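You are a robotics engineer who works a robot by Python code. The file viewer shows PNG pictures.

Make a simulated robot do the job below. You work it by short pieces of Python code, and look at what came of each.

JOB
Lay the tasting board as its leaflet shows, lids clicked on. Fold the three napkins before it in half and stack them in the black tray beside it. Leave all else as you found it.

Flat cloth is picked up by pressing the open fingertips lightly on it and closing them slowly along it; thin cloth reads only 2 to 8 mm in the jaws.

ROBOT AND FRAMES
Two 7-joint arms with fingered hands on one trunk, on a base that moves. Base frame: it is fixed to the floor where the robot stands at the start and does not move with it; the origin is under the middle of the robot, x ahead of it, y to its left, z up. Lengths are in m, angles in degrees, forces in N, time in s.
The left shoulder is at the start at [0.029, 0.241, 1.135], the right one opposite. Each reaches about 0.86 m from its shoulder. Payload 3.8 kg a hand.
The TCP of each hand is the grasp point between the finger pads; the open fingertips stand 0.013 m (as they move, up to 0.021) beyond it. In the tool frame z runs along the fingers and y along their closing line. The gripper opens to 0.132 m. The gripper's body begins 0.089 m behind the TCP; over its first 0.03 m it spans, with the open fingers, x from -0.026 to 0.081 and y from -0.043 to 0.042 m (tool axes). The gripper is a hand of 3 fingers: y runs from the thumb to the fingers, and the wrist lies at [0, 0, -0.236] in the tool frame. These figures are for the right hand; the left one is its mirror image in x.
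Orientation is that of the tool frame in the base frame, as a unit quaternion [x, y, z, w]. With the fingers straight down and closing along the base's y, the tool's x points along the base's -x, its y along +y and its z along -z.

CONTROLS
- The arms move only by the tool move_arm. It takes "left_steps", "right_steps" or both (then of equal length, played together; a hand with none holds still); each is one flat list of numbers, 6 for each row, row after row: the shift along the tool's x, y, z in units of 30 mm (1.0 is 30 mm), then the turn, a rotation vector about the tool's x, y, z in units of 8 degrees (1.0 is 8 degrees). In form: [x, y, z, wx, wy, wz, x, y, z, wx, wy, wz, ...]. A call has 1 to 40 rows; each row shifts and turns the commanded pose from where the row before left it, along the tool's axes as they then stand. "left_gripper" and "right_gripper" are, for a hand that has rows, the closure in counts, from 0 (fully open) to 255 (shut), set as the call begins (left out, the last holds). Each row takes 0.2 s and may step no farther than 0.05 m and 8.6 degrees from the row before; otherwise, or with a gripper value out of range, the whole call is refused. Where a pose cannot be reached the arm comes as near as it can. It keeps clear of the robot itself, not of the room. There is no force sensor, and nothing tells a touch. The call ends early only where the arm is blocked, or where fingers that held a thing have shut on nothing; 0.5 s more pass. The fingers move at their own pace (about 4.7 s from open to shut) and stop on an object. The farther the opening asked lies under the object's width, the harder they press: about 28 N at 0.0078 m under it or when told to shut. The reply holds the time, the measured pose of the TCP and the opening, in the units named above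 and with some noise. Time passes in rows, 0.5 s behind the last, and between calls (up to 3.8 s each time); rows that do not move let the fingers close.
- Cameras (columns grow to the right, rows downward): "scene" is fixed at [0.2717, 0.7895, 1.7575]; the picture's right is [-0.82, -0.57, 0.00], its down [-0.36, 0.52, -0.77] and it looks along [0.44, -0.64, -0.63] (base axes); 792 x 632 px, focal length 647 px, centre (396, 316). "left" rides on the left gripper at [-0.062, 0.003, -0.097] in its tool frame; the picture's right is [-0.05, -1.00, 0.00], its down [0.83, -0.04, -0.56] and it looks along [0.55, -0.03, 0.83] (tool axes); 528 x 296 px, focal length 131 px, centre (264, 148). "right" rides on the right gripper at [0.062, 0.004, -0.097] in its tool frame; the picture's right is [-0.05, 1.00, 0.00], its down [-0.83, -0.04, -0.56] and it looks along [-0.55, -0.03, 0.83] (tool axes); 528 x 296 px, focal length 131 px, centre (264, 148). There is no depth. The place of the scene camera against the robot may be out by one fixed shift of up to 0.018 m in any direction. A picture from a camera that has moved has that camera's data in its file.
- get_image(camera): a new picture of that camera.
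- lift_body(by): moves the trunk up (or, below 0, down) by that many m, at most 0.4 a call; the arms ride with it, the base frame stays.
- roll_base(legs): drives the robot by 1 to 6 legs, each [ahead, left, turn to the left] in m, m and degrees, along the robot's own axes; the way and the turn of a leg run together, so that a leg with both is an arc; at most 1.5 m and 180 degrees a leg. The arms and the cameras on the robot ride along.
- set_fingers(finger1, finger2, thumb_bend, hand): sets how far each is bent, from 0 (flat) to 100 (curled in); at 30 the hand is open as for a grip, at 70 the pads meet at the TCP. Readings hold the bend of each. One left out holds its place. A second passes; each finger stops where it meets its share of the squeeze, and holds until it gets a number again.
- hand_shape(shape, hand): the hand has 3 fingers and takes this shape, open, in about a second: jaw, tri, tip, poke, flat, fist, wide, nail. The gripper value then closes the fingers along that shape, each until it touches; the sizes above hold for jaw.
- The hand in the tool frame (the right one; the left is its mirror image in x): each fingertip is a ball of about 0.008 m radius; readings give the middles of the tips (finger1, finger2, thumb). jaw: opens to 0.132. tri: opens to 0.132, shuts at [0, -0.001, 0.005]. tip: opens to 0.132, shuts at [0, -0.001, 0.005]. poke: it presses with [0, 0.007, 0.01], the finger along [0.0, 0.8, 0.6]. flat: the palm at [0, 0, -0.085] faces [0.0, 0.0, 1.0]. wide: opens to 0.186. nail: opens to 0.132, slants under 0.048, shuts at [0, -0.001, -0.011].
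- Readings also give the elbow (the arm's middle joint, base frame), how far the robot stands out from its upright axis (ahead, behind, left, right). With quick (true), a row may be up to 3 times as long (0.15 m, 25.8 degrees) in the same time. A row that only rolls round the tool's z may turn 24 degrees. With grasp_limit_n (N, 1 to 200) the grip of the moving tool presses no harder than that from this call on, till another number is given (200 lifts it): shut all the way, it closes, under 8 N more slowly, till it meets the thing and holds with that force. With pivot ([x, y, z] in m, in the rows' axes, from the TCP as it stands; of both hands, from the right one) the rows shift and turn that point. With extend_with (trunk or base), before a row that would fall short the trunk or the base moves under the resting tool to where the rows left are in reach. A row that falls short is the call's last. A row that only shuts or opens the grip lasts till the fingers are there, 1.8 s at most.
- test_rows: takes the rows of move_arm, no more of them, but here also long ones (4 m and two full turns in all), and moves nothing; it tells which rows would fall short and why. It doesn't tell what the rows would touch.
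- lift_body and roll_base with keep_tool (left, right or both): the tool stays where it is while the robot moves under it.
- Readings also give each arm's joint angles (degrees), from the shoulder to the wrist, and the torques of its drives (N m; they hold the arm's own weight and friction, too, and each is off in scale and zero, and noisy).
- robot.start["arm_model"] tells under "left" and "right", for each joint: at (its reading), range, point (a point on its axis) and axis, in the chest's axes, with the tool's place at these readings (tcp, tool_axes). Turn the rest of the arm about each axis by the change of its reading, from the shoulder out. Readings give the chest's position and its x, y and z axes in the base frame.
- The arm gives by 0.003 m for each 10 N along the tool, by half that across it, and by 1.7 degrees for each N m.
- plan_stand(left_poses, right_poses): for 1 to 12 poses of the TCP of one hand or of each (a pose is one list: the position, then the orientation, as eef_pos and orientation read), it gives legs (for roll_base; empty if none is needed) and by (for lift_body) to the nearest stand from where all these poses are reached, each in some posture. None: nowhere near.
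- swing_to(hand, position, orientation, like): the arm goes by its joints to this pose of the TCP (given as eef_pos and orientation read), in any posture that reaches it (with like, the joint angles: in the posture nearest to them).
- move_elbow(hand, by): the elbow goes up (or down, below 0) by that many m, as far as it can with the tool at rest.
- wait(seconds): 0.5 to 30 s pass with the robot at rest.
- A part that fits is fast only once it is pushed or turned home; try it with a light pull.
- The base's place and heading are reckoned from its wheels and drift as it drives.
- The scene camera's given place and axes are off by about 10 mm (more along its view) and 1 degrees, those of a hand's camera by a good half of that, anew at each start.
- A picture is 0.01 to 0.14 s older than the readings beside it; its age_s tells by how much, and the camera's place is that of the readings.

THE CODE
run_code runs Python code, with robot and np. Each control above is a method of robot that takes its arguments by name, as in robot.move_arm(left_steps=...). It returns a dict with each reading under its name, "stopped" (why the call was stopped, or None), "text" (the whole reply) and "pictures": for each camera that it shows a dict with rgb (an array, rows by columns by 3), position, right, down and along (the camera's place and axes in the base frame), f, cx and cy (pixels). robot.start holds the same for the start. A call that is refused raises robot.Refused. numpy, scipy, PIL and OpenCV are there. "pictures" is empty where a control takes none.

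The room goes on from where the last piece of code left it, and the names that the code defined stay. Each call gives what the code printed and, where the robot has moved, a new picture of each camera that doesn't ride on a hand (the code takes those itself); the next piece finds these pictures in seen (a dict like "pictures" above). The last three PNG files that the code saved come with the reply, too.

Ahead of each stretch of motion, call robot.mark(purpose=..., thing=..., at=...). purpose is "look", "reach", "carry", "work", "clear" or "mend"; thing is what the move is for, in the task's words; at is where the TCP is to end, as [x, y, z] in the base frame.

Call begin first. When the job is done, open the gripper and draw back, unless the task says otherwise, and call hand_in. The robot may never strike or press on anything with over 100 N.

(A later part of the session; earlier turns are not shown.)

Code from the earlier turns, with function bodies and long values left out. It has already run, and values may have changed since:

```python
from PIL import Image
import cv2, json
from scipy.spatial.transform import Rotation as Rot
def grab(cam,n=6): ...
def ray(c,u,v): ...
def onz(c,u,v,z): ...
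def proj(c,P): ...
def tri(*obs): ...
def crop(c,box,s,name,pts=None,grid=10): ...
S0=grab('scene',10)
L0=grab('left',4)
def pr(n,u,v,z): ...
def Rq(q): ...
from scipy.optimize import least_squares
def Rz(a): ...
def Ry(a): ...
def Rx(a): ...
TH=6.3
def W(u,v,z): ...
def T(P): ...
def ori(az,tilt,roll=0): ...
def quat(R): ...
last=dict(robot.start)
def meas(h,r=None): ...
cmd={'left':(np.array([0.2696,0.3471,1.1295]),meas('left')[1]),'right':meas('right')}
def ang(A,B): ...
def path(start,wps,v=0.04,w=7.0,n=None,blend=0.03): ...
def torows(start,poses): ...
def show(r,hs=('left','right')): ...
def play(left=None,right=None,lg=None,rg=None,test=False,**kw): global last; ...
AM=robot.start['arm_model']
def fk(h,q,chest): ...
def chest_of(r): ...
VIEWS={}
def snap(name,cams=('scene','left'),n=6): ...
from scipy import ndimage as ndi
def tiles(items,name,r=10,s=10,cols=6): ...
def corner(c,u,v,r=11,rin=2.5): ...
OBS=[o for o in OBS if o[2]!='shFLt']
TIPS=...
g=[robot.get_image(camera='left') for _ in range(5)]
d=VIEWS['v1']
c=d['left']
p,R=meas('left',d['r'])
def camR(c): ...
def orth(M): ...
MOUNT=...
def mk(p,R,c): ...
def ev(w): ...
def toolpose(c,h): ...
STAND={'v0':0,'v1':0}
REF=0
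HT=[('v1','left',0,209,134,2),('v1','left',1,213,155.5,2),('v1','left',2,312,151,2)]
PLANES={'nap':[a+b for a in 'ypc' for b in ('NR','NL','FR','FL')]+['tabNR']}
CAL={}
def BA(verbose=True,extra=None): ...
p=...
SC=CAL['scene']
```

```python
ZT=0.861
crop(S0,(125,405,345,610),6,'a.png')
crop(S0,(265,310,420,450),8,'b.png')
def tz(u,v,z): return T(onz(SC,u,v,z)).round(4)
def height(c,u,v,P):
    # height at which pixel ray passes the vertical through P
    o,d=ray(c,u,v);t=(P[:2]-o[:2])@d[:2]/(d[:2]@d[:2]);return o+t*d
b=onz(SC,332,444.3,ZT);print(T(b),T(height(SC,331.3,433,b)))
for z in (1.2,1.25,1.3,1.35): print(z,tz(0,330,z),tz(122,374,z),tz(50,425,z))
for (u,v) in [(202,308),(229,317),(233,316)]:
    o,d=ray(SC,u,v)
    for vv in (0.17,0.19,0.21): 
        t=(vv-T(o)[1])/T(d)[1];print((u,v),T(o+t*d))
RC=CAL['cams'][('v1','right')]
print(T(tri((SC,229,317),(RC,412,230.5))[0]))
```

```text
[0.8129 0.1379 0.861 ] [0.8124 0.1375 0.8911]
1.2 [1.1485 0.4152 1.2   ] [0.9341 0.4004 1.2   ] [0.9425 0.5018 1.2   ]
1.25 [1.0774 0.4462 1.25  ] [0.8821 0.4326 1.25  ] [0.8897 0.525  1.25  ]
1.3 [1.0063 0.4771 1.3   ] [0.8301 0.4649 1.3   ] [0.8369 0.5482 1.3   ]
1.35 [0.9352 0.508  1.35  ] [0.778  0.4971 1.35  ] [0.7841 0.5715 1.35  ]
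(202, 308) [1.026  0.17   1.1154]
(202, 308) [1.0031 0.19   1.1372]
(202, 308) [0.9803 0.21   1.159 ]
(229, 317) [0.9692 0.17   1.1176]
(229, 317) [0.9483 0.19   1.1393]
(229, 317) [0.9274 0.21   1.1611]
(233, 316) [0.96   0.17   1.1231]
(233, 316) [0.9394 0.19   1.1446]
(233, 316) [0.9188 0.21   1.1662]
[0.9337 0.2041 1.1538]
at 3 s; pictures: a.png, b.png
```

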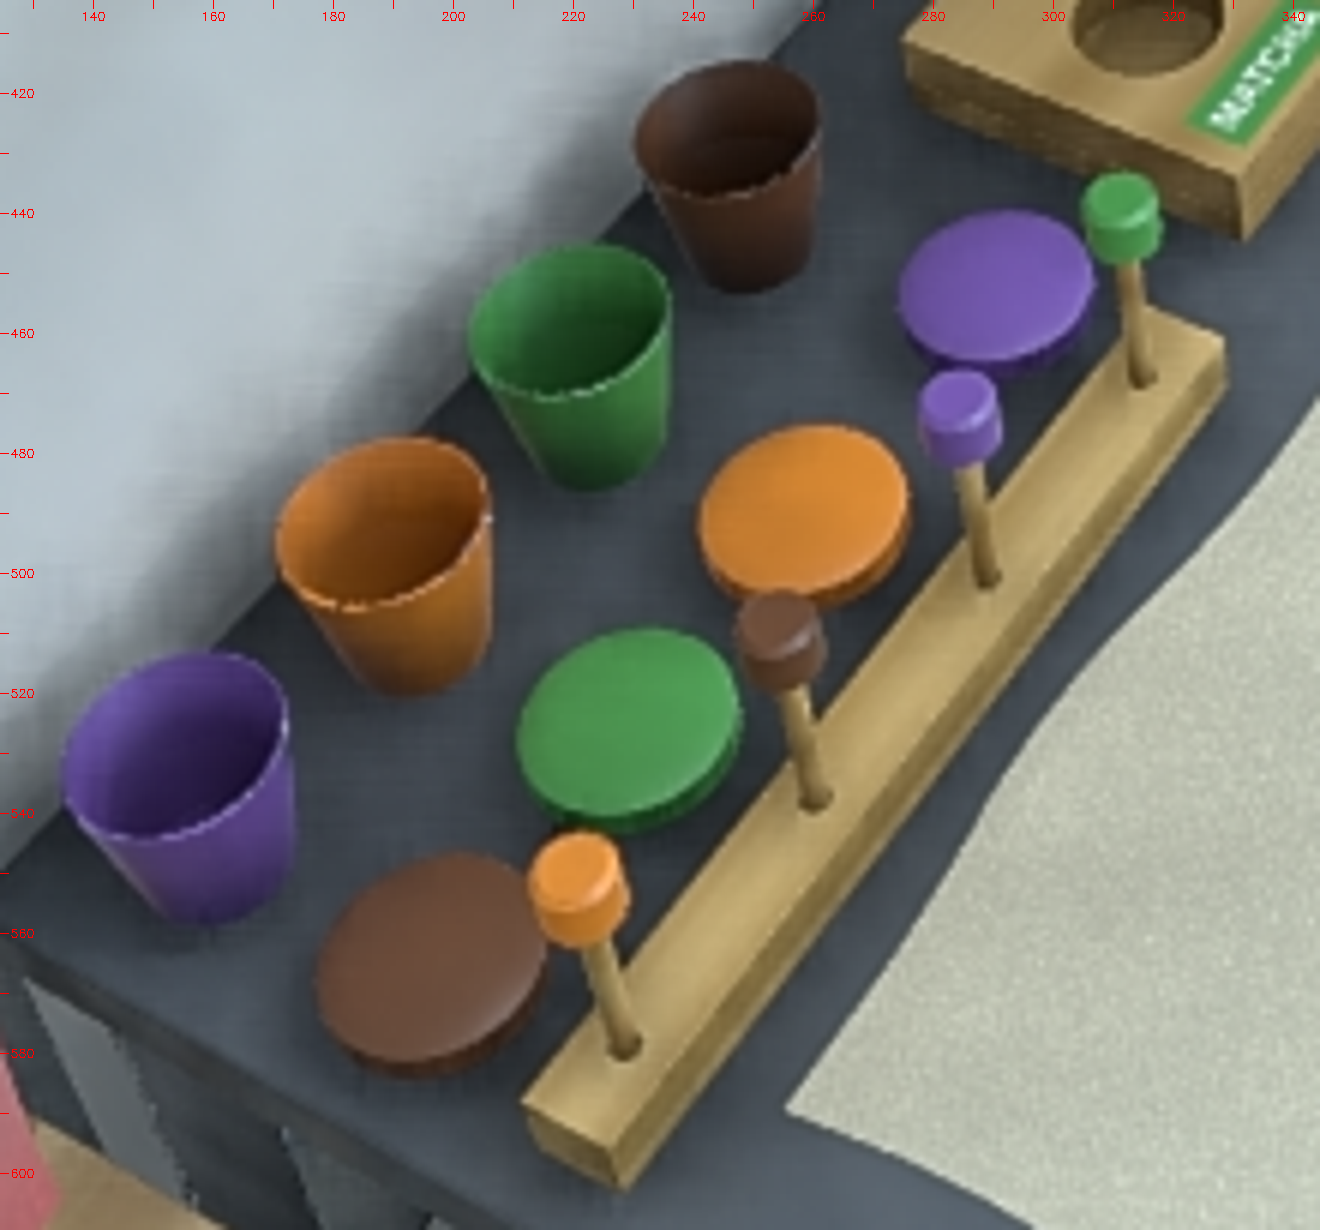

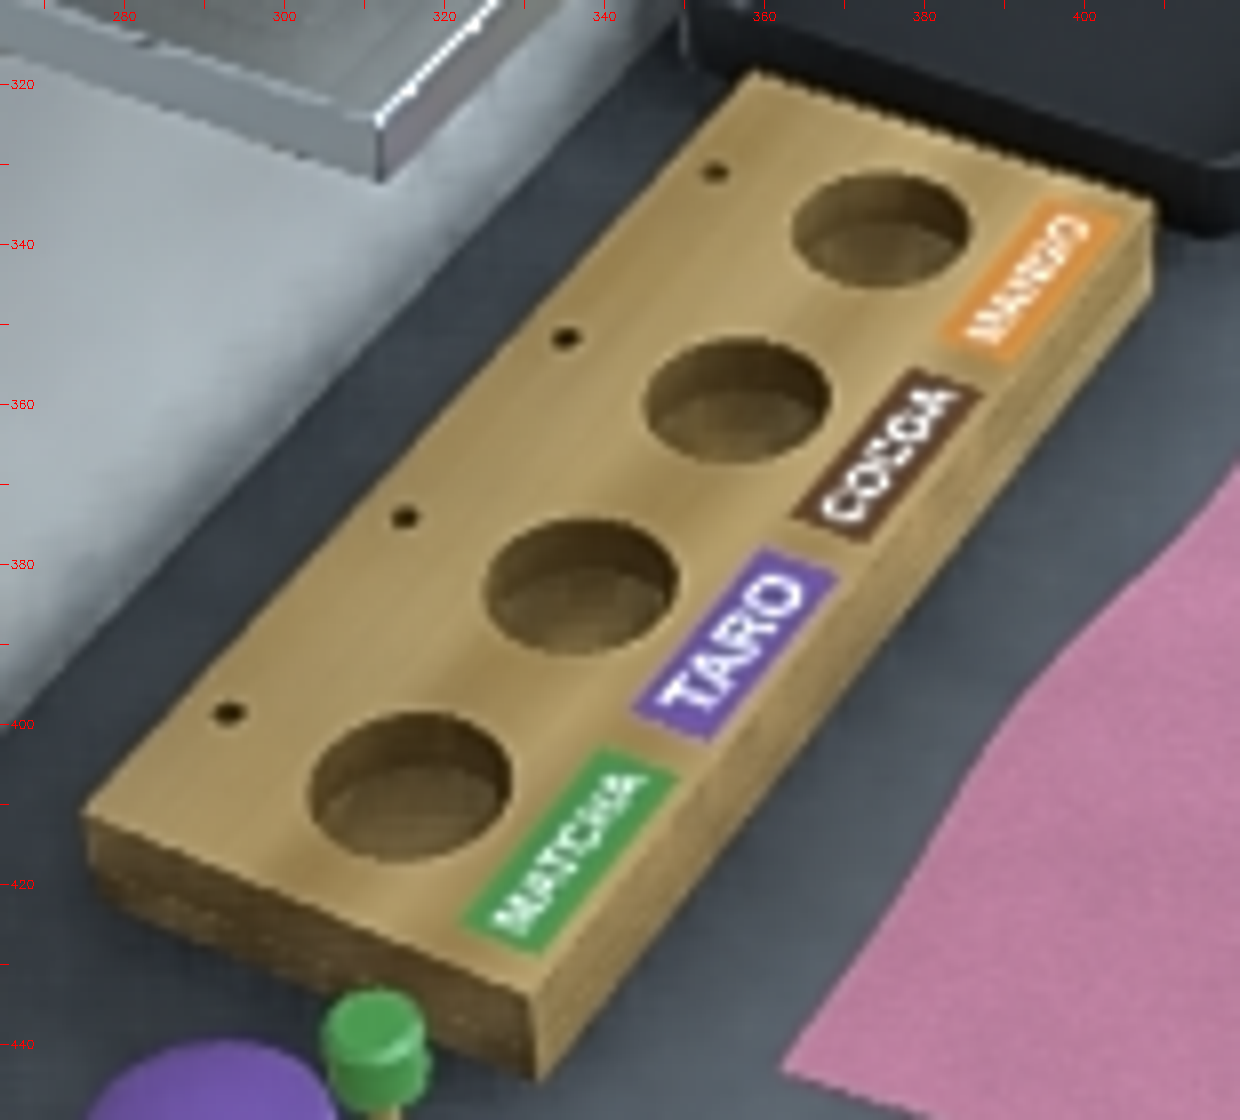

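```python
def circ(P,r,n=72,a0=0,a1=360):
    a=np.radians(np.linspace(a0,a1,n,endpoint=(a1-a0)<360)+TH); return np.array(P)+r*np.c_[np.cos(a),np.sin(a),0*a]
def edges(c,P,r,a0=0,a1=360,w=2.5,n=72,img=None):
    X=circ(P,r,n,a0,a1);uv=proj(c,X);nn=proj(c,P+(X-P)*1.01)-uv
    t=proj(c,P+(X-P)@Rz(1).T)-uv;t/=np.linalg.norm(t,axis=1)[:,None];N=np.c_[t[:,1],-t[:,0]];N*=np.sign((N*nn).sum(1))[:,None]
    ts=np.arange(-w-.5,w+.51,.125);pts=uv[:,None]+ts[None,:,None]*N[:,None]
    im=(c['rgb'].astype(np.float32) if img is None else img)
    pf=np.stack([ndi.map_coordinates(im[...,k],[pts[...,1],pts[...,0]],order=3,mode='nearest') for k in range(im.shape[2])],-1)
    g=np.linalg.norm(pf[:,8:]-pf[:,:-8],axis=2);j=g.argmax(1);ok=(j>0)&(j<g.shape[1]-1)&(g.max(1)>5)
    return (uv+ts[4:-4][j][:,None]*N)[ok]
def backz(c,uv,z):
    d=c['along']+np.outer((uv[:,0]-c['cx'])/c['f'],c['right'])+np.outer((uv[:,1]-c['cy'])/c['f'],c['down'])
    return c['position']+d*((z-c['position'][2])/d[:,2])[:,None]
def fitc(c,P,r,arcs=((0,360),),fixr=False,w=3,img=None,ret=False):
    P=np.array(P,float)
    for ww in (w,min(w,2),1.3):
        E=np.vstack([edges(c,P,r,a0,a1,ww,max(8,int((a1-a0)/4)),img) for a0,a1 in arcs]);X=backz(c,E,P[2])
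        f=lambda x:(np.linalg.norm(X[:,:2]-x[:2],axis=1)-(r if fixr else x[2]))*1000
        s=least_squares(f,np.r_[P[:2],r],loss='cauchy',f_scale=.4,x_scale=.001);P[:2]=s.x[:2]
        if not fixr:r=s.x[2]
    out=(P,r,round(float(np.median(np.abs(s.fun))),2))
    return out+(E,) if ret else out
def overlay(c,box,s,name,curves=(),pts=()):
    a=crop(c,box,s,name);x0,y0=box[:2]
    for X in curves:
        for u,v in proj(c,X): cv2.circle(a,(int((u-x0+.5)*s*16),int((v-y0+.5)*s*16)),12,(255,0,0),-1,cv2.LINE_AA,4)
    for X in pts:
        u,v=proj(c,X);cv2.drawMarker(a,(int((u-x0+.5)*s),int((v-y0+.5)*s)),(0,255,255),cv2.MARKER_CROSS,9,1)
    Image.fromarray(a).save(name);return a
ZB=ZT+0.030
cv=[];HOLE={};PH={};CUP={};LID={};PICK={}
for n,uv,pv in [('green',(316,408),(293.2,398.7)),('purple',(337,382.7),(315,374.3)),('brown',(356.7,359.7),(335.2,351.7)),('orange',(374.7,338.3),(353.8,331))]:
    P,r,e=fitc(SC,onz(SC,*uv,ZB),.021);HOLE[n]=P;cv.append(circ(P,r,36));PH[n]=onz(SC,*pv,ZB);print('hole',n,T(P),round(r,4),e,'pick hole',T(PH[n]))
    cv.append(circ(P-[0,0,.018],r,18,-130,30));cv.append(circ(PH[n],.003,8))
overlay(SC,(265,310,420,450),8,'b.png',cv)
cv=[]
for n,uv in [('brown',(246,425.7)),('green',(219.7,458)),('orange',(188.5,491.7)),('purple',(154,528.7))]:
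    P,r,e=fitc(SC,onz(SC,*uv,ZT+.05),.025);CUP[n]=P;cv+=[circ(P,r,36),circ(P-[0,0,.05],.017,14,50,200)];print('cup',n,T(P),round(r,4),e)
for n,uv in [('purple',(290.5,452)),('orange',(258.5,489.5)),('green',(229,525)),('brown',(196.5,564))]:
    P,r,e=fitc(SC,onz(SC,*uv,ZT+.01),.027);LID[n]=P;cv+=[circ(P,r,36),circ(P-[0,0,.01],r,14,50,200)];print('lid',n,T(P),round(r,4),e)
b=onz(SC,228.7,602.5,ZT);ZR=height(SC,227.3,596,b)[2];print('rack top',ZR)
for n,uv,kv in [('green',(315,467.5),(311.3,437.7)),('purple',(289.3,501),(284,471.3)),('brown',(260.3,537.7),(254.3,508.7)),('orange',(228.7,579),(220.7,549.3))]:
    B=onz(SC,*uv,ZR);K=height(SC,*kv,B);PICK[n]=np.r_[B[:2],K[2]];print('pick',n,T(B),T(K));cv+=[circ(K,.0095,16),circ(K-[0,0,.014],.0095,8,50,200)]
overlay(SC,(125,405,345,610),6,'a.png',cv)
```

```text
hole green [0.8706 0.0991 0.891 ] 0.0235 0.14 pick hole [0.9209 0.0995 0.891 ]
hole purple [0.8711 0.0248 0.891 ] 0.0235 0.16 pick hole [0.9217 0.025  0.891 ]
hole brown [ 0.8717 -0.0499  0.891 ] 0.0234 0.2 pick hole [ 0.9225 -0.05    0.891 ]
hole orange [ 0.8724 -0.1244  0.891 ] 0.0234 0.16 pick hole [ 0.923  -0.1244  0.891 ]
cup brown [0.9435 0.2077 0.911 ] 0.0261 0.17
cup green [0.9374 0.284  0.911 ] 0.0261 0.4
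cup orange [0.9375 0.3603 0.911 ] 0.0266 0.35
cup purple [0.9366 0.4361 0.911 ] 0.0262 0.29
lid purple [0.8628 0.1937 0.871 ] 0.0282 0.17
lid orange [0.864  0.2836 0.871 ] 0.0283 0.16
lid green [0.8634 0.3595 0.871 ] 0.0283 0.14
lid brown [0.8628 0.4354 0.871 ] 0.0282 0.14
rack top 0.8784371169710065
pick green [0.802  0.2067 0.8784] [0.8021 0.2067 0.9543]
pick purple [0.8012 0.2828 0.8784] [0.8015 0.283  0.9542]
pick brown [0.8016 0.3587 0.8784] [0.801  0.3581 0.9524]
pick orange [0.8006 0.4349 0.8784] [0.7999 0.4339 0.9546]
at 3 s; pictures: b.png, a.png
```

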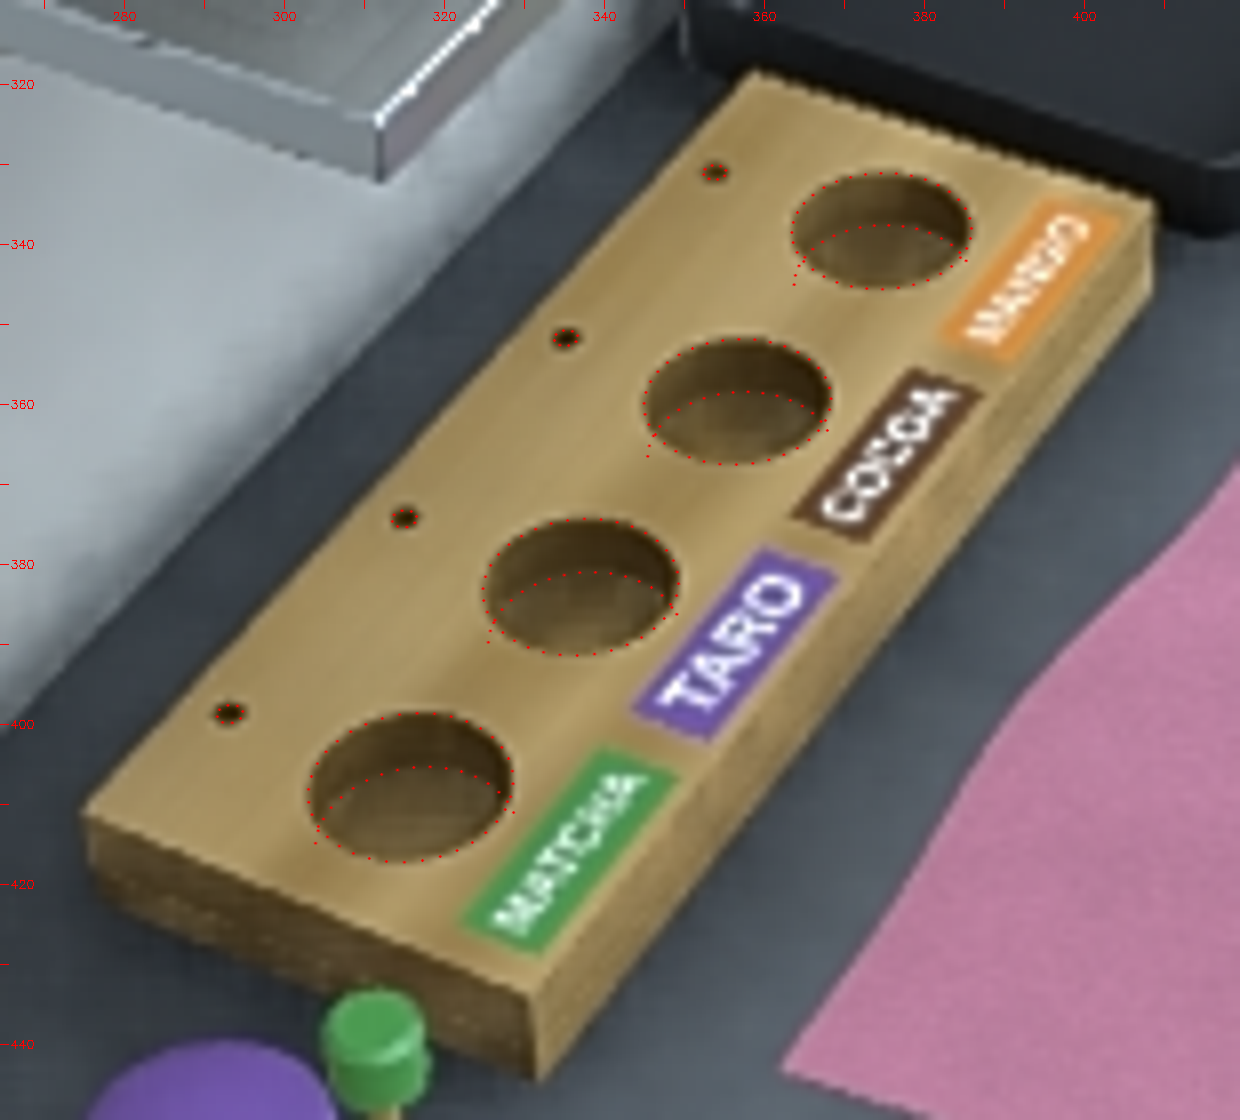

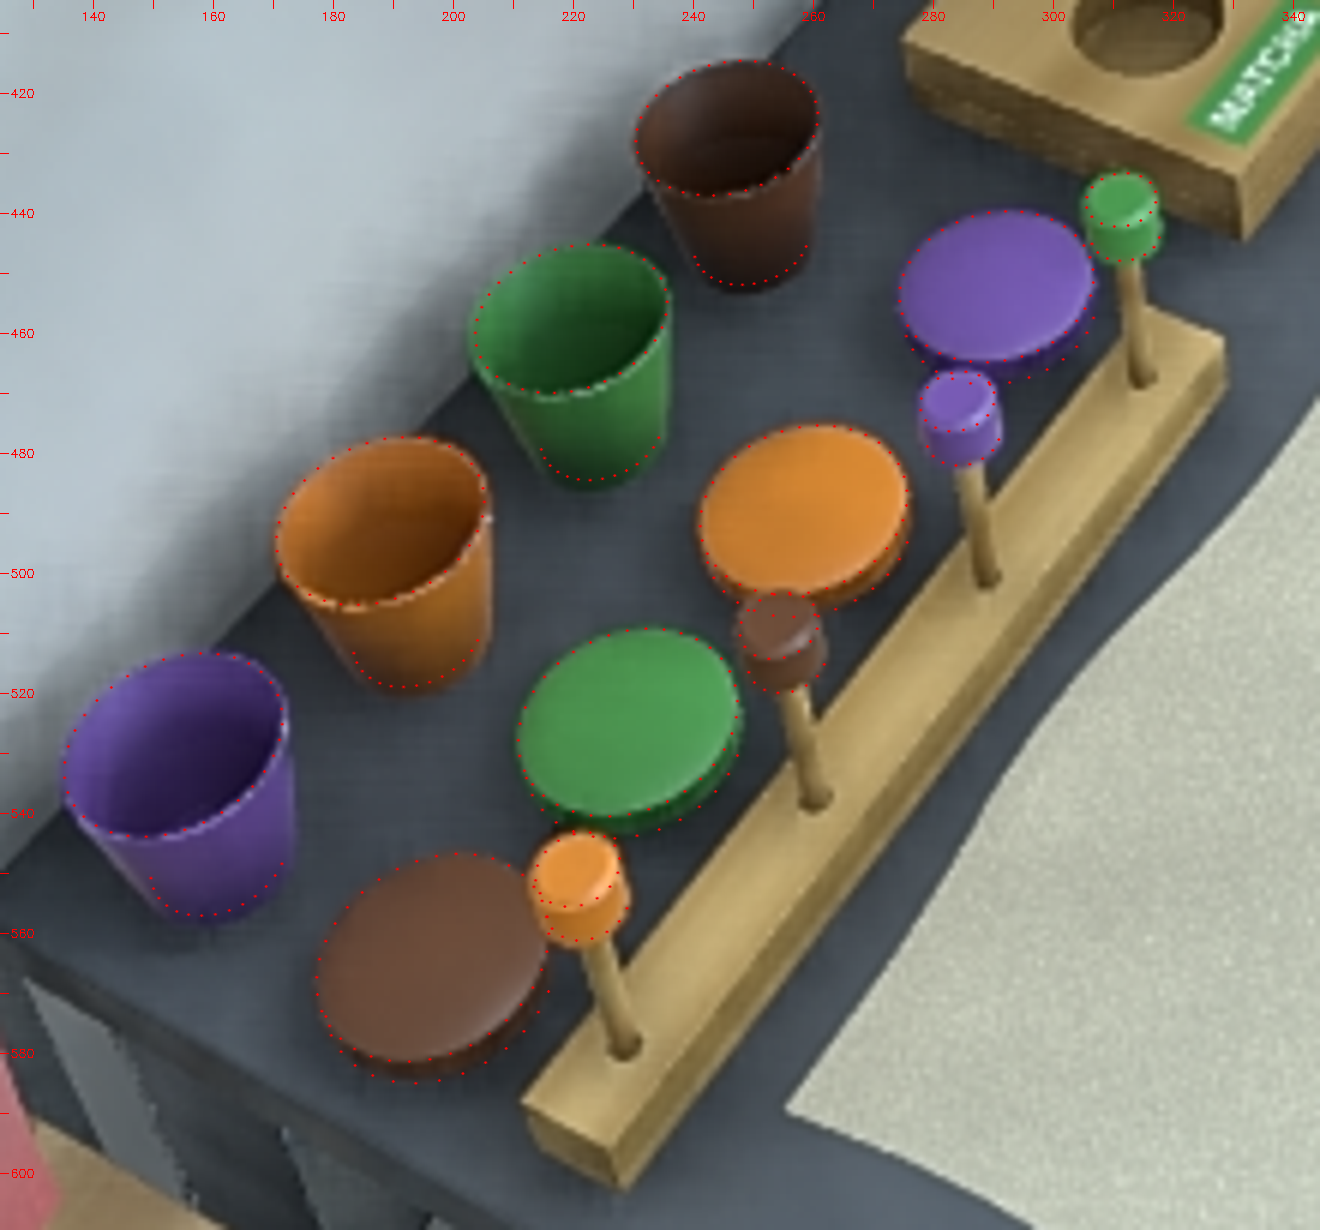

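```python
def toolcam(h,c=None):
    return mk(*CAL['mount'][h],c or L0)
tc=toolcam('left')
def onx(c,u,v,x): o,d=ray(c,u,v);return o+d*(x-o[0])/d[0]
for lab,u,v,x in [('f1 dip30',153.7,136,-.022),('f1 pip30',129,170.5,-.023),('th dip30',360,159,-.010),('th pip30',372,194.5,-.011),
 ('f1 dip48',179.5,135.5,-.022),('f1 pip48',133,170,-.023),('f2 dip48',189.5,163,.002),('th dip48',329.5,157.5,-.010),('th pip48',375.5,196.5,-.011),
 ('pip edge',107.5,178,-.023),('pip edge',160,162,-.023),('dip edge',166.5,138,-.022),('dip edge',193,134,-.022)]:
    print(lab,onx(tc,u,v,x))
d=VIEWS['v1'];p,R=CAL['tools'][('v1','left')]
q=d['r']['left_joint angles'];_,_,J=fk('left',q,chest_of(d['r']))
def sph(c,P,r,n=40):
    a=P-c['position'];a/=np.linalg.norm(a);e=np.cross(a,[0,0,1]);e/=np.linalg.norm(e);f=np.cross(a,e);t=np.linspace(0,6.283,n)
    return P+r*(np.outer(np.cos(t),e)+np.outer(np.sin(t),f))
c=dict(SC,rgb=d['scene']['rgb'])
cv=[sph(c,p+R@[0,0,-.236],.04),sph(c,p+R@[0,0,-.17],.04),sph(c,p+R@[0,0,-.115],.04),sph(c,J[4]*.5+J[5]*.5,.045),sph(c,J[4],.05)]
overlay(c,(470,380,792,632),4,'a.png',cv,[p+R@[.062,0,-.097],p+R@[.062,0,-.13],p+R@[.04,0,-.13],p+R@[-.062,0,-.097]])
p,R=CAL['tools'][('v0','right')];_,_,J=fk('right',VIEWS['v0']['r']['right_joint angles'],chest_of(VIEWS['v0']['r']))
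cv=[sph(SC,p+R@[0,0,-.236],.04),sph(SC,J[4]*.5+J[5]*.5,.045),sph(SC,J[4],.05)]
overlay(SC,(570,150,792,450),4,'b.png',cv,[p+R@[.062,0,-.097],p+R@[-.062,0,-.13],p+R@[-.04,0,-.13],p+R@[-.062,0,-.097]])
```

```text
f1 dip30 [-0.022   0.0686 -0.0188]
f1 pip30 [-0.023   0.0566 -0.0512]
th dip30 [-0.01   -0.0723 -0.0196]
th pip30 [-0.011  -0.0586 -0.0509]
f1 dip48 [-0.022   0.0533 -0.0169]
f1 pip48 [-0.023   0.0552 -0.0509]
f2 dip48 [ 0.002   0.0533 -0.0164]
th dip48 [-0.01   -0.0502 -0.0191]
th pip48 [-0.011  -0.0596 -0.0521]
pip edge [-0.023   0.0613 -0.0558]
pip edge [-0.023   0.0474 -0.045 ]
dip edge [-0.022   0.0594 -0.0207]
dip edge [-0.022   0.0457 -0.0141]
at 3 s; pictures: a.png, b.png
```

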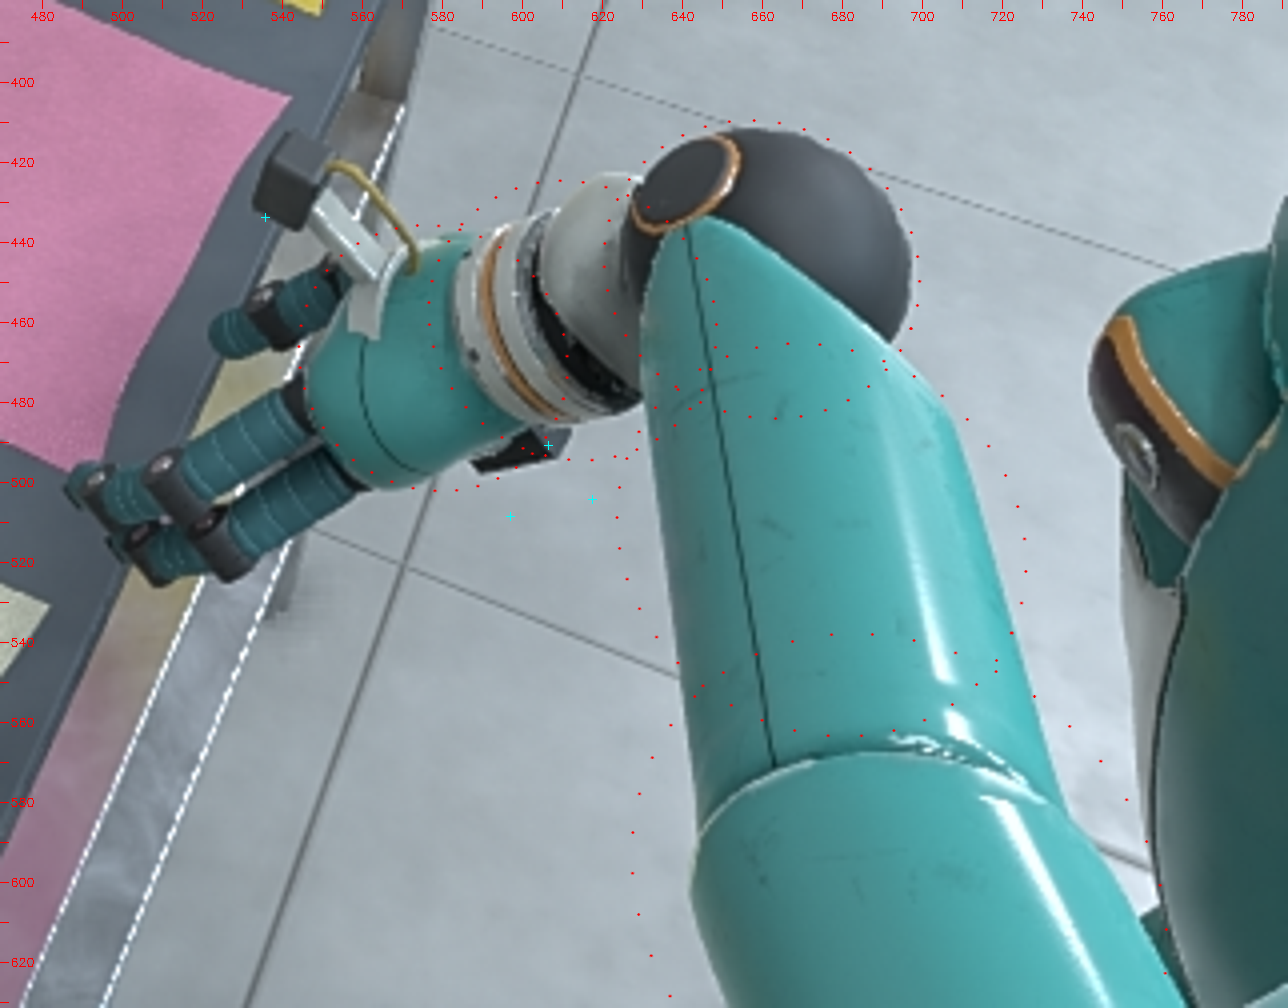

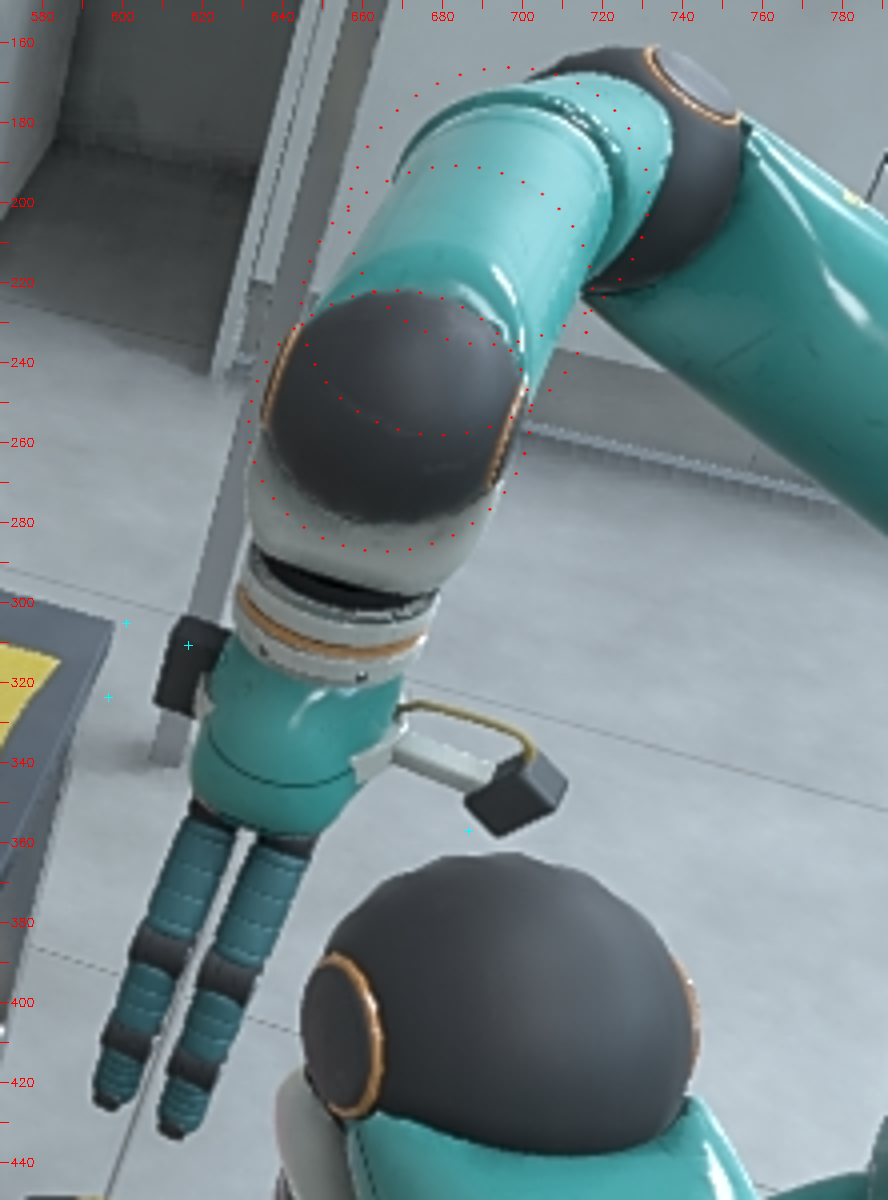

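```python
def handsph(h='left',yt=(.04,.04,.04)):
    S=[];sg=1 if h=='left' else -1
    def seg(a,b,r,n):
        for t in np.linspace(0,1,n): S.append(np.r_[np.array(a)*(1-t)+np.array(b)*t,r])
    for x,s,y in ((-.012*sg,1,yt[0]),(.012*sg,1,yt[1]),(0,-1,yt[2])):
        pip=np.interp(y,[.008,.044,.074],[.042,.056,.057]);dip=np.interp(y,[.008,.044,.074],[.022,.053,.070])
        seg([x,s*y,.005],[x,s*dip,-.018],.0085,5);seg([x,s*dip,-.018],[x,s*pip,-.051],.010,6);seg([x,s*pip,-.051],[x,s*.03,-.10],.011,7)
    nf=len(S)
    for z in (-.112,-.135): seg([0,-.016,z],[0,.016,z],.029,3)
    seg([0,0,-.15],[0,0,-.19],.035,3);seg([0,0,-.21],[0,0,-.236],.041,2)
    seg([-.03*sg,0,-.115],[-.06*sg,0,-.112],.01,3);seg([-.068*sg,-.005,-.108],[-.068*sg,.008,-.108],.019,2)
    seg([.038*sg,0,-.105],[.038*sg,0,-.14],.014,3)
    return np.array(S)
def sdbox(X,lo,hi):
    d=np.maximum(np.array(lo)-X,X-np.array(hi));return np.linalg.norm(np.maximum(d,0),axis=1)+np.minimum(d.max(1),0)
def sdcyl(X,c,r,z0,z1):
    d=np.c_[np.hypot(X[:,0]-c[0],X[:,1]-c[1])-r,np.maximum(z0-X[:,2],X[:,2]-z1)];return np.linalg.norm(np.maximum(d,0),axis=1)+np.minimum(d.max(1),0)
COL=['green','purple','brown','orange']
def env(cups='row',lids='row',picks='row'):
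    E={'shelf':('b',(.76,-.251,1.209),(1,.231,1.6)),'brL':('b',(.915,.185,1.15),(1,.21,1.21)),'brR':('b',(.915,-.235,1.15),(1,-.205,1.21)),'wall':('b',(.985,-1,0),(2,1,2)),
       'towel':('b',(.80,.51,.95),(.92,.9,1.33)),'rail':('b',(.80,.44,1.25),(1,.9,1.33)),'board':('b',(.812,-.165,ZT),(.933,.138,ZB)),'rack':('b',(.787,.185,ZT),(.816,.458,.879))}
    for n in COL:
        g=lambda s:(s if isinstance(s,str) else s.get(n,'row'))
        if g(cups)=='row':E['cup'+n]=('c',T(CUP[n]),.0262,ZT,ZT+.052)
        elif g(cups)=='in':E['cup'+n]=('c',T(HOLE[n]),.0262,ZT,ZT+.064)
        if g(lids)=='row':E['lid'+n]=('c',T(LID[n]),.0283,ZT,ZT+.009)
        elif g(lids)=='in':E['lid'+n]=('c',T(HOLE[n]),.0283,ZT+.057,ZT+.067)
        if g(picks) in('row','in'):
            c,zt=(T(PICK[n]),.954) if g(picks)=='row' else (T(PH[n]),.962)
            E['stick'+n]=('c',c,.003,ZT,zt);E['knob'+n]=('c',c,.0095,zt-.014,zt)
    return E
def clear(poses,E,S,skip=()):
    X=np.vstack([T(p+S[:,:3]@R.T) for p,R in poses]);r=np.tile(S[:,3],len(poses));o=[]
    for k,e in E.items():
        if any(s in k for s in skip):continue
        d=(sdbox(X,*e[1:]) if e[0]=='b' else sdcyl(X,*e[1:]))-r;o.append((round(d.min()*1000),k))
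    return sorted(o)[:2]
up=lambda dz:np.array([0,0,dz])
S=handsph(yt=(.042,)*3)
print('cups pick (all present)')
for n in ('brown','purple'):
  print(n,[(az,clear([(np.r_[CUP[n][:2],.903],ori(az,30))],env(),S,['cup'+n])[0]) for az in range(-60,61,15)])
print('cups place')
for n in ('purple','green'):
  print(n,[(az,clear([(np.r_[HOLE[n][:2],z],ori(az,30)) for z in (.915,.94)],env(cups='in'),S,['cup'+n,'board'])[0]) for az in range(-60,61,15)])
S=handsph(yt=(.045,)*3)
print('lids pick')
for n in COL:
  print(n,[(az,clear([(np.r_[LID[n][:2],.878]-s*ori(az,30)[:,2],ori(az,30)) for s in (0,.02,.04)],env(cups='in'),S,['lid'+n,'rack'])[0]) for az in range(-120,121,15) if abs(az)>20])
print('lids place')
for n in ('purple',):
  print(n,[(az,clear([(np.r_[HOLE[n][:2],z],ori(az,30)) for z in (.935,.955)],env(cups='in',lids='in'),S,['cup'+n,'lid'+n,'board'])) for az in range(-60,61,15)])
```

```text
cups pick (all present)
brown [(-60, (-14, 'wall')), (-45, (-6, 'wall')), (-30, (-9, 'cupgreen')), (-15, (-10, 'cupgreen')), (0, (-8, 'cupgreen')), (15, (-5, 'cupgreen')), (30, (-1, 'cupgreen')), (45, (2, 'wall')), (60, (-8, 'wall'))]
purple [(-60, (-69, 'towel')), (-45, (-51, 'towel')), (-30, (-26, 'towel')), (-15, (1, 'cuporange')), (0, (-7, 'cuporange')), (15, (-7, 'cuporange')), (30, (-2, 'cuporange')), (45, (8, 'cuporange')), (60, (-1, 'wall'))]
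cups place
purple [(-60, (9, 'cupgreen')), (-45, (-3, 'cupgreen')), (-30, (-10, 'cupgreen')), (-15, (-12, 'cupgreen')), (0, (-8, 'cupbrown')), (15, (-8, 'cupbrown')), (30, (-3, 'cupbrown')), (45, (6, 'cupgreen')), (60, (17, 'cupgreen'))]
green [(-60, (24, 'shelf')), (-45, (17, 'cuppurple')), (-30, (7, 'cuppurple')), (-15, (-1, 'cuppurple')), (0, (-8, 'cuppurple')), (15, (-8, 'cuppurple')), (30, (-3, 'cuppurple')), (45, (8, 'cuppurple')), (60, (20, 'cuppurple'))]
lids pick
green [(-120, (-8, 'towel')), (-105, (-24, 'towel')), (-90, (-29, 'towel')), (-75, (-24, 'towel')), (-60, (-12, 'stickbrown')), (-45, (-15, 'knobbrown')), (-30, (-7, 'knobbrown')), (30, (-13, 'knobbrown')), (45, (-11, 'knobbrown')), (60, (-13, 'knobbrown')), (75, (-11, 'knobbrown')), (90, (-5, 'stickbrown')), (105, (-1, 'brL')), (120, (4, 'brL'))]
purple [(-120, (10, 'stickgreen')), (-105, (2, 'stickgreen')), (-90, (-6, 'stickgreen')), (-75, (-12, 'stickgreen')), (-60, (-15, 'knobgreen')), (-45, (-9, 'knobgreen')), (-30, (-8, 'knobgreen')), (30, (-14, 'knobgreen')), (45, (-13, 'knobgreen')), (60, (-14, 'knobgreen')), (75, (-5, 'stickgreen')), (90, (1, 'stickgreen')), (105, (7, 'stickgreen')), (120, (-1, 'board'))]
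brown [(-120, (-46, 'towel')), (-105, (-68, 'towel')), (-90, (-98, 'towel')), (-75, (-74, 'towel')), (-60, (-51, 'towel')), (-45, (-30, 'towel')), (-30, (-12, 'towel')), (30, (-13, 'knoborange')), (45, (-11, 'knoborange')), (60, (-14, 'knoborange')), (75, (-11, 'knoborange')), (90, (-5, 'stickorange')), (105, (2, 'stickorange')), (120, (8, 'stickorange'))]
orange [(-120, (11, 'wall')), (-105, (6, 'knobbrown')), (-90, (0, 'stickpurple')), (-75, (-7, 'stickpurple')), (-60, (-11, 'knobpurple')), (-45, (-14, 'knobpurple')), (-30, (-7, 'knobpurple')), (30, (-13, 'knobpurple')), (45, (-12, 'knobpurple')), (60, (-13, 'knobpurple')), (75, (-11, 'knobpurple')), (90, (-4, 'stickpurple')), (105, (3, 'knobgreen')), (120, (-2, 'brL'))]
lids place
purple [(-60, [(9, 'shelf'), (16, 'lidgreen')]), (-45, [(4, 'lidgreen'), (8, 'cupgreen')]), (-30, [(-5, 'lidgreen'), (-1, 'cupgreen')]), (-15, [(-8, 'lidgreen'), (-5, 'cupgreen')]), (0, [(-7, 'lidgreen'), (-5, 'lidbrown')]), (15, [(-2, 'lidbrown'), (0, 'lidgreen')]), (30, [(1, 'lidgreen'), (4, 'cupgreen')]), (45, [(6, 'lidgreen'), (9, 'shelf')]), (60, [(9, 'shelf'), (17, 'lidgreen')])]
at 3 s; pictures: none, as the robot has not moved
```

```python
LC=CAL['cams'][('v1','left')]
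print('feet front',onz(LC,276,201,0.03),onz(LC,299,201,0.03))
print('white table leg',T(onz(SC,612,340,0)),T(onz(RC,101,56,0)),'door base',T(onz(RC,153,96,0)),T(onz(RC,213,87,0)))
print('table leg NR foot',T(onz(RC,234,23,0)),'wood table leg',T(onz(LC,224,186,0)))
def ik(h,p,R,chest,q0,ez=None,wq=1e-4):
    lo,hi=np.array(AM[h]['range']).T
    def f(q):
        a,B,J=fk(h,q,chest);r=list((a-p)*1000)+list(np.degrees(Rot.from_matrix(B.T@R).as_rotvec())*3)+list((q-q0)*wq)
        if ez is not None: r.append((J[3,2]-ez)*20)
        return r
    s=least_squares(f,np.clip(q0,lo+2.1,hi-2.1),bounds=(lo+2,hi-2),max_nfev=60);return s.x,np.linalg.norm(s.fun[:6]),fk(h,s.x,chest)[2]
def chest_at(u,v,yaw,dz=0):
    cp,cR=chest_of(last);Rb=Rz(TH+yaw);return W(u,v,0)+Rb@cp+up(dz),Rb@cR
tests={'cup purple':(np.r_[CUP['purple'][:2],.903],ori(45,30)),'cup brown':(np.r_[CUP['brown'][:2],.903],ori(40,30)),'mango':(np.r_[HOLE['orange'][:2],.945],ori(45,30)),
 'lid brown':(np.r_[LID['brown'][:2],.878],ori(112,28)),'lid purple':(np.r_[LID['purple'][:2],.878],ori(108,28)),'lid orange':(np.r_[LID['orange'][:2],.878],ori(112,28)),
 'pick orange':(np.r_[PICK['orange'][:2],.95],ori(15,45)),'ph orange':(np.r_[PH['orange'][:2],.98],ori(0,45))}
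for stand in [(.33,-.13,0,-.04),(.33,-.10,0,-.04),(.31,-.08,-10,-.04)]:
    print(stand);ch=chest_at(*stand)
    for k,(p,R) in tests.items():
        q,e,J=ik('left',p,R,ch,np.array([30,70,60,70,-90,80,-30.]),ez=1.12);print('  ',k,q.round(0),round(e,1),'elbow',T(J[3]).round(2),'reach %.3f'%np.linalg.norm(J[5]-J[1]))
```

```text
feet front [0.1169 0.1053 0.03  ] [ 0.1212 -0.0852  0.03  ]
white table leg [ 0.5216 -1.4886 -0.    ] [ 0.523  -1.5019  0.    ] door base [ 0.8837 -1.424   0.    ] [ 0.8941 -0.8207  0.    ]
table leg NR foot [ 0.5026 -0.4819  0.    ] wood table leg [0.2789 0.5164 0.    ]
(0.33, -0.13, 0, -0.04)
   cup purple [  82.   86.  -62.   78. -110.   72.  -28.] 0.0 elbow [0.56 0.39 1.12] reach 0.519
   cup brown [  96.   71.  -71.   97. -116.   86.   -1.] 0.0 elbow [0.63 0.33 1.12] reach 0.457
   mango [ 111.   25.  -69.   83. -113.  113.   31.] 0.0 elbow [0.72 0.08 1.12] reach 0.503
   lid brown [  93.   76.  -78.   65. -104.   97.   31.] 0.0 elbow [0.61 0.35 1.12] reach 0.555
   lid purple [101.  60. -80.  84. -97. 108.  63.] 0.0 elbow [0.67 0.28 1.12] reach 0.500
   lid orange [  98.   68.  -78.   80. -100.  106.   54.] 0.0 elbow [0.64 0.32 1.12] reach 0.514
   pick orange [ -33.   89.   52.  112. -111.   51.  -52.] 0.0 elbow [0.34 0.43 1.12] reach 0.395
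   ph orange [ 107.   40.  -68.  104. -131.   92.   -5.] 0.0 elbow [0.71 0.17 1.12] reach 0.428
(0.33, -0.1, 0, -0.04)
   cup purple [  83.   85.  -62.   82. -112.   74.  -23.] 0.0 elbow [0.56 0.41 1.12] reach 0.505
   cup brown [  97.   68.  -72.   97. -116.   88.    2.] 0.0 elbow [0.64 0.35 1.12] reach 0.456
   mango [ 113.   20.  -69.   77. -114.  112.   30.] 0.0 elbow [0.72 0.08 1.12] reach 0.522
   lid brown [  94.   76.  -77.   69. -104.  100.   36.] 0.0 elbow [0.61 0.38 1.12] reach 0.544
   lid purple [103.  57. -80.  84. -96. 109.  66.] 0.0 elbow [0.68 0.29 1.12] reach 0.502
   lid orange [ 99.  66. -79.  81. -99. 107.  58.] 0.0 elbow [0.65 0.34 1.12] reach 0.510
   pick orange [ -32.   90.   51.  117. -115.   53.  -45.] 0.0 elbow [0.35 0.46 1.12] reach 0.374
   ph orange [ 109.   35.  -69.  100. -131.   92.   -4.] 0.0 elbow [0.72 0.17 1.12] reach 0.445
(0.31, -0.08, -10, -0.04)
   cup purple [  57.   95.  -39.   88. -112.   75.  -20.] 0.0 elbow [0.56 0.43 1.12] reach 0.489
   cup brown [  90.   78.  -66.  102. -116.   90.    5.] 0.0 elbow [0.66 0.36 1.12] reach 0.436
   mango [ 111.   29.  -70.   81. -111.  113.   35.] 0.0 elbow [0.74 0.09 1.12] reach 0.511
   lid brown [  81.   88.  -66.   76. -104.  101.   39.] 0.0 elbow [0.61 0.4  1.12] reach 0.524
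   lid purple [ 98.  68. -77.  89. -95. 110.  70.] 0.0 elbow [0.69 0.31 1.12] reach 0.482
   lid orange [ 92.  77. -73.  87. -98. 108.  61.] 0.0 elbow [0.66 0.35 1.12] reach 0.490
   pick orange [ -48.   79.   65.  122. -117.   55.  -43.] 0.0 elbow [0.35 0.47 1.12] reach 0.353
   ph orange [ 106.   44.  -68.  103. -131.   95.   -2.] 0.0 elbow [0.74 0.17 1.12] reach 0.432
at 3 s; pictures: none, as the robot has not moved
```

```python
Lr2=(np.array([0.44,0.42,1.02]),Rz(-TH)@ori(45,30))
ch=chest_of(last);qn=np.array(last['left_joint angles'])
for ez in (1.10,1.15,1.2):
    q,e,J=ik('left',*Lr2,ch,np.array([40,90,-20,110,-100,70,-30.]),ez=ez);print(ez,q.round(0),round(e,1),J[3].round(3))
q,e,J=ik('left',*Lr2,ch,np.array([40,90,-20,110,-100,70,-30.]),ez=1.14)
for t in np.linspace(0,1,7):
    a,B,J=fk('left',qn*(1-t)+q*t,ch);print(a.round(3),B[:,2].round(2),J[3].round(2))
qlike=q
# would plain rows do from the present posture? (poses as they will stand relative to the robot)
def rel(P,R,st=(.32,-.09)): return (T(P)-[st[0],st[1],0],Rz(-TH)@R)
w=[Lr2,rel(np.r_[CUP['purple'][:2],.903],ori(45,30)),rel(np.r_[HOLE['purple'][:2],.945],ori(-50,30)),rel(np.r_[HOLE['orange'][:2],.945],ori(-50,30))]
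play(path(cmd['left'],w),test=True)
```

```text
1.1 [  47.   84.   -2.  127. -111.  113.   -3.] 0.0 [0.173 0.543 1.111]
1.15 [  49.   92.   -9.  127. -107.  105.   -0.] 0.0 [0.158 0.548 1.15 ]
1.2 [  62.  102.  -27.  128. -102.   95.    3.] 0.0 [0.143 0.544 1.2  ]
[0.439 0.25  1.031] [ 0.64  0.   -0.77] [0.15 0.51 1.25]
[0.447 0.32  1.05 ] [ 0.65  0.17 -0.74] [0.13 0.53 1.25]
[0.443 0.378 1.06 ] [ 0.61  0.29 -0.73] [0.11 0.54 1.24]
[0.436 0.418 1.058] [ 0.55  0.36 -0.75] [0.1  0.55 1.21]
[0.431 0.437 1.046] [ 0.49  0.37 -0.79] [0.11 0.56 1.18]
[0.433 0.437 1.03 ] [ 0.42  0.36 -0.83] [0.13 0.55 1.16]
[0.44 0.42 1.02] [ 0.35  0.35 -0.87] [0.16 0.55 1.14]
32 rows: left hand would fall short: row 28, 29, 30, 31, 32 (row 28: joint 1, 2 at its end (1 is at the shoulder); short by 0.035 m and 3.0 degrees; another posture of the arm reaches the last pose; with extend_with the robot looks for a place from which the rows are in reach)
left fingertips at the last pose, as now bent (base frame): [[0.595, -0.016, 0.946], [0.581, -0.001, 0.934], [0.519, -0.066, 0.941]]
at 3 s; pictures: scene
```

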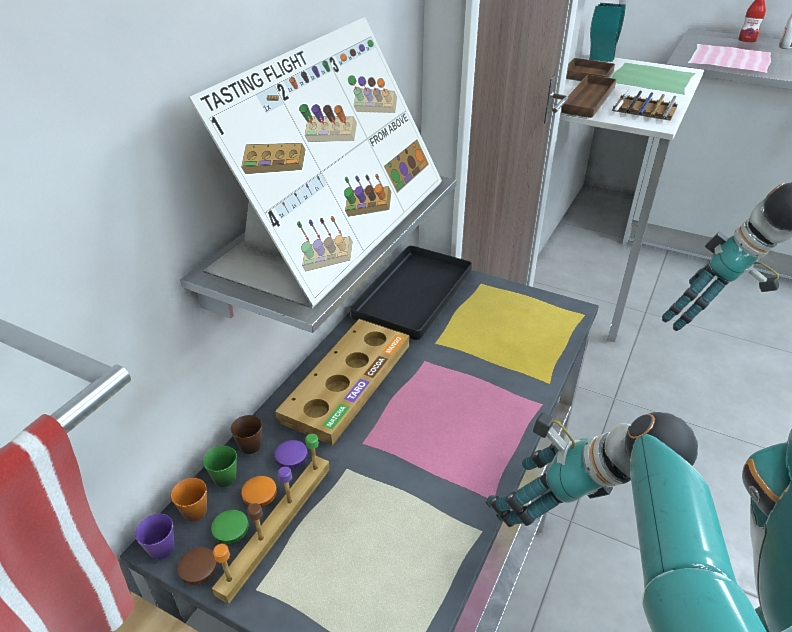

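```python
def sync(*hs):
    for h in hs: cmd[h]=meas(h)
def mark(purpose,thing,P): robot.mark(purpose=purpose,thing=thing,at=[round(float(x),4) for x in P])
mark('reach','purple cup',W(.76,.33,1.02))
last=robot.swing_to(hand='left',position=[float(x) for x in Lr2[0]],orientation=quat(Lr2[1]),like=[float(x) for x in qlike])
cmd['left']=Lr2;show(last,['left'])
if not last['stopped'] and last['left_joint angles'][0]>0:
    STAND['v2']=0;snap('v2',('scene','left'))
    last=robot.roll_base(legs=[[0.3265,-0.072,6.2]]);sync('left','right');show(last);print(last['robot x, y, heading'],last['stands out'],last['chest position'])
    STAND['v3']=1;d=snap('v3',('scene','left','right'))
    crop(d['left'],(0,0,528,296),2.8,'a.png',grid=20);crop(d['right'],(0,0,528,296),2.8,'b.png',grid=20);crop(VIEWS['v2']['left'],(0,0,528,296),2.8,'c.png',grid=20)
```

```text
t 6.6 stopped: None
left uvz [0.4835 0.3694 1.02  ] err mm [0.  0.2 0. ] deg 0.33 open 0.0742 bend [48.0, 48.0, 47.0] 
   q [49.6, 93.8, -9.9, 127.5, -106.3, 103.3, 0.6] elbow [0.214 0.527 1.158]
t 9.2 stopped: None
left uvz [0.7587 0.3288 1.0195] err mm [0. 0. 0.] deg 0.00 open 0.0742 bend [48.0, 48.0, 47.0] 
   q [50.4, 93.2, -10.5, 127.2, -106.3, 104.0, 0.3] elbow [0.475 0.458 1.156]
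right uvz [ 0.677  -0.3614  1.0603] err mm [0. 0. 0.] deg 0.00 open 0.132 bend [30.0, 30.0, 30.0] 
   q [63.9, 83.0, -0.1, 143.7, 98.1, -109.1, -16.9] elbow [ 0.52  -0.62   1.136]
[0.3239, -0.0529, 6.1] [0.49, 0.28, 0.61, 0.6] [0.3473, -0.052, 1.13]
at 9 s; pictures: scene, a.png, b.png, c.png
```

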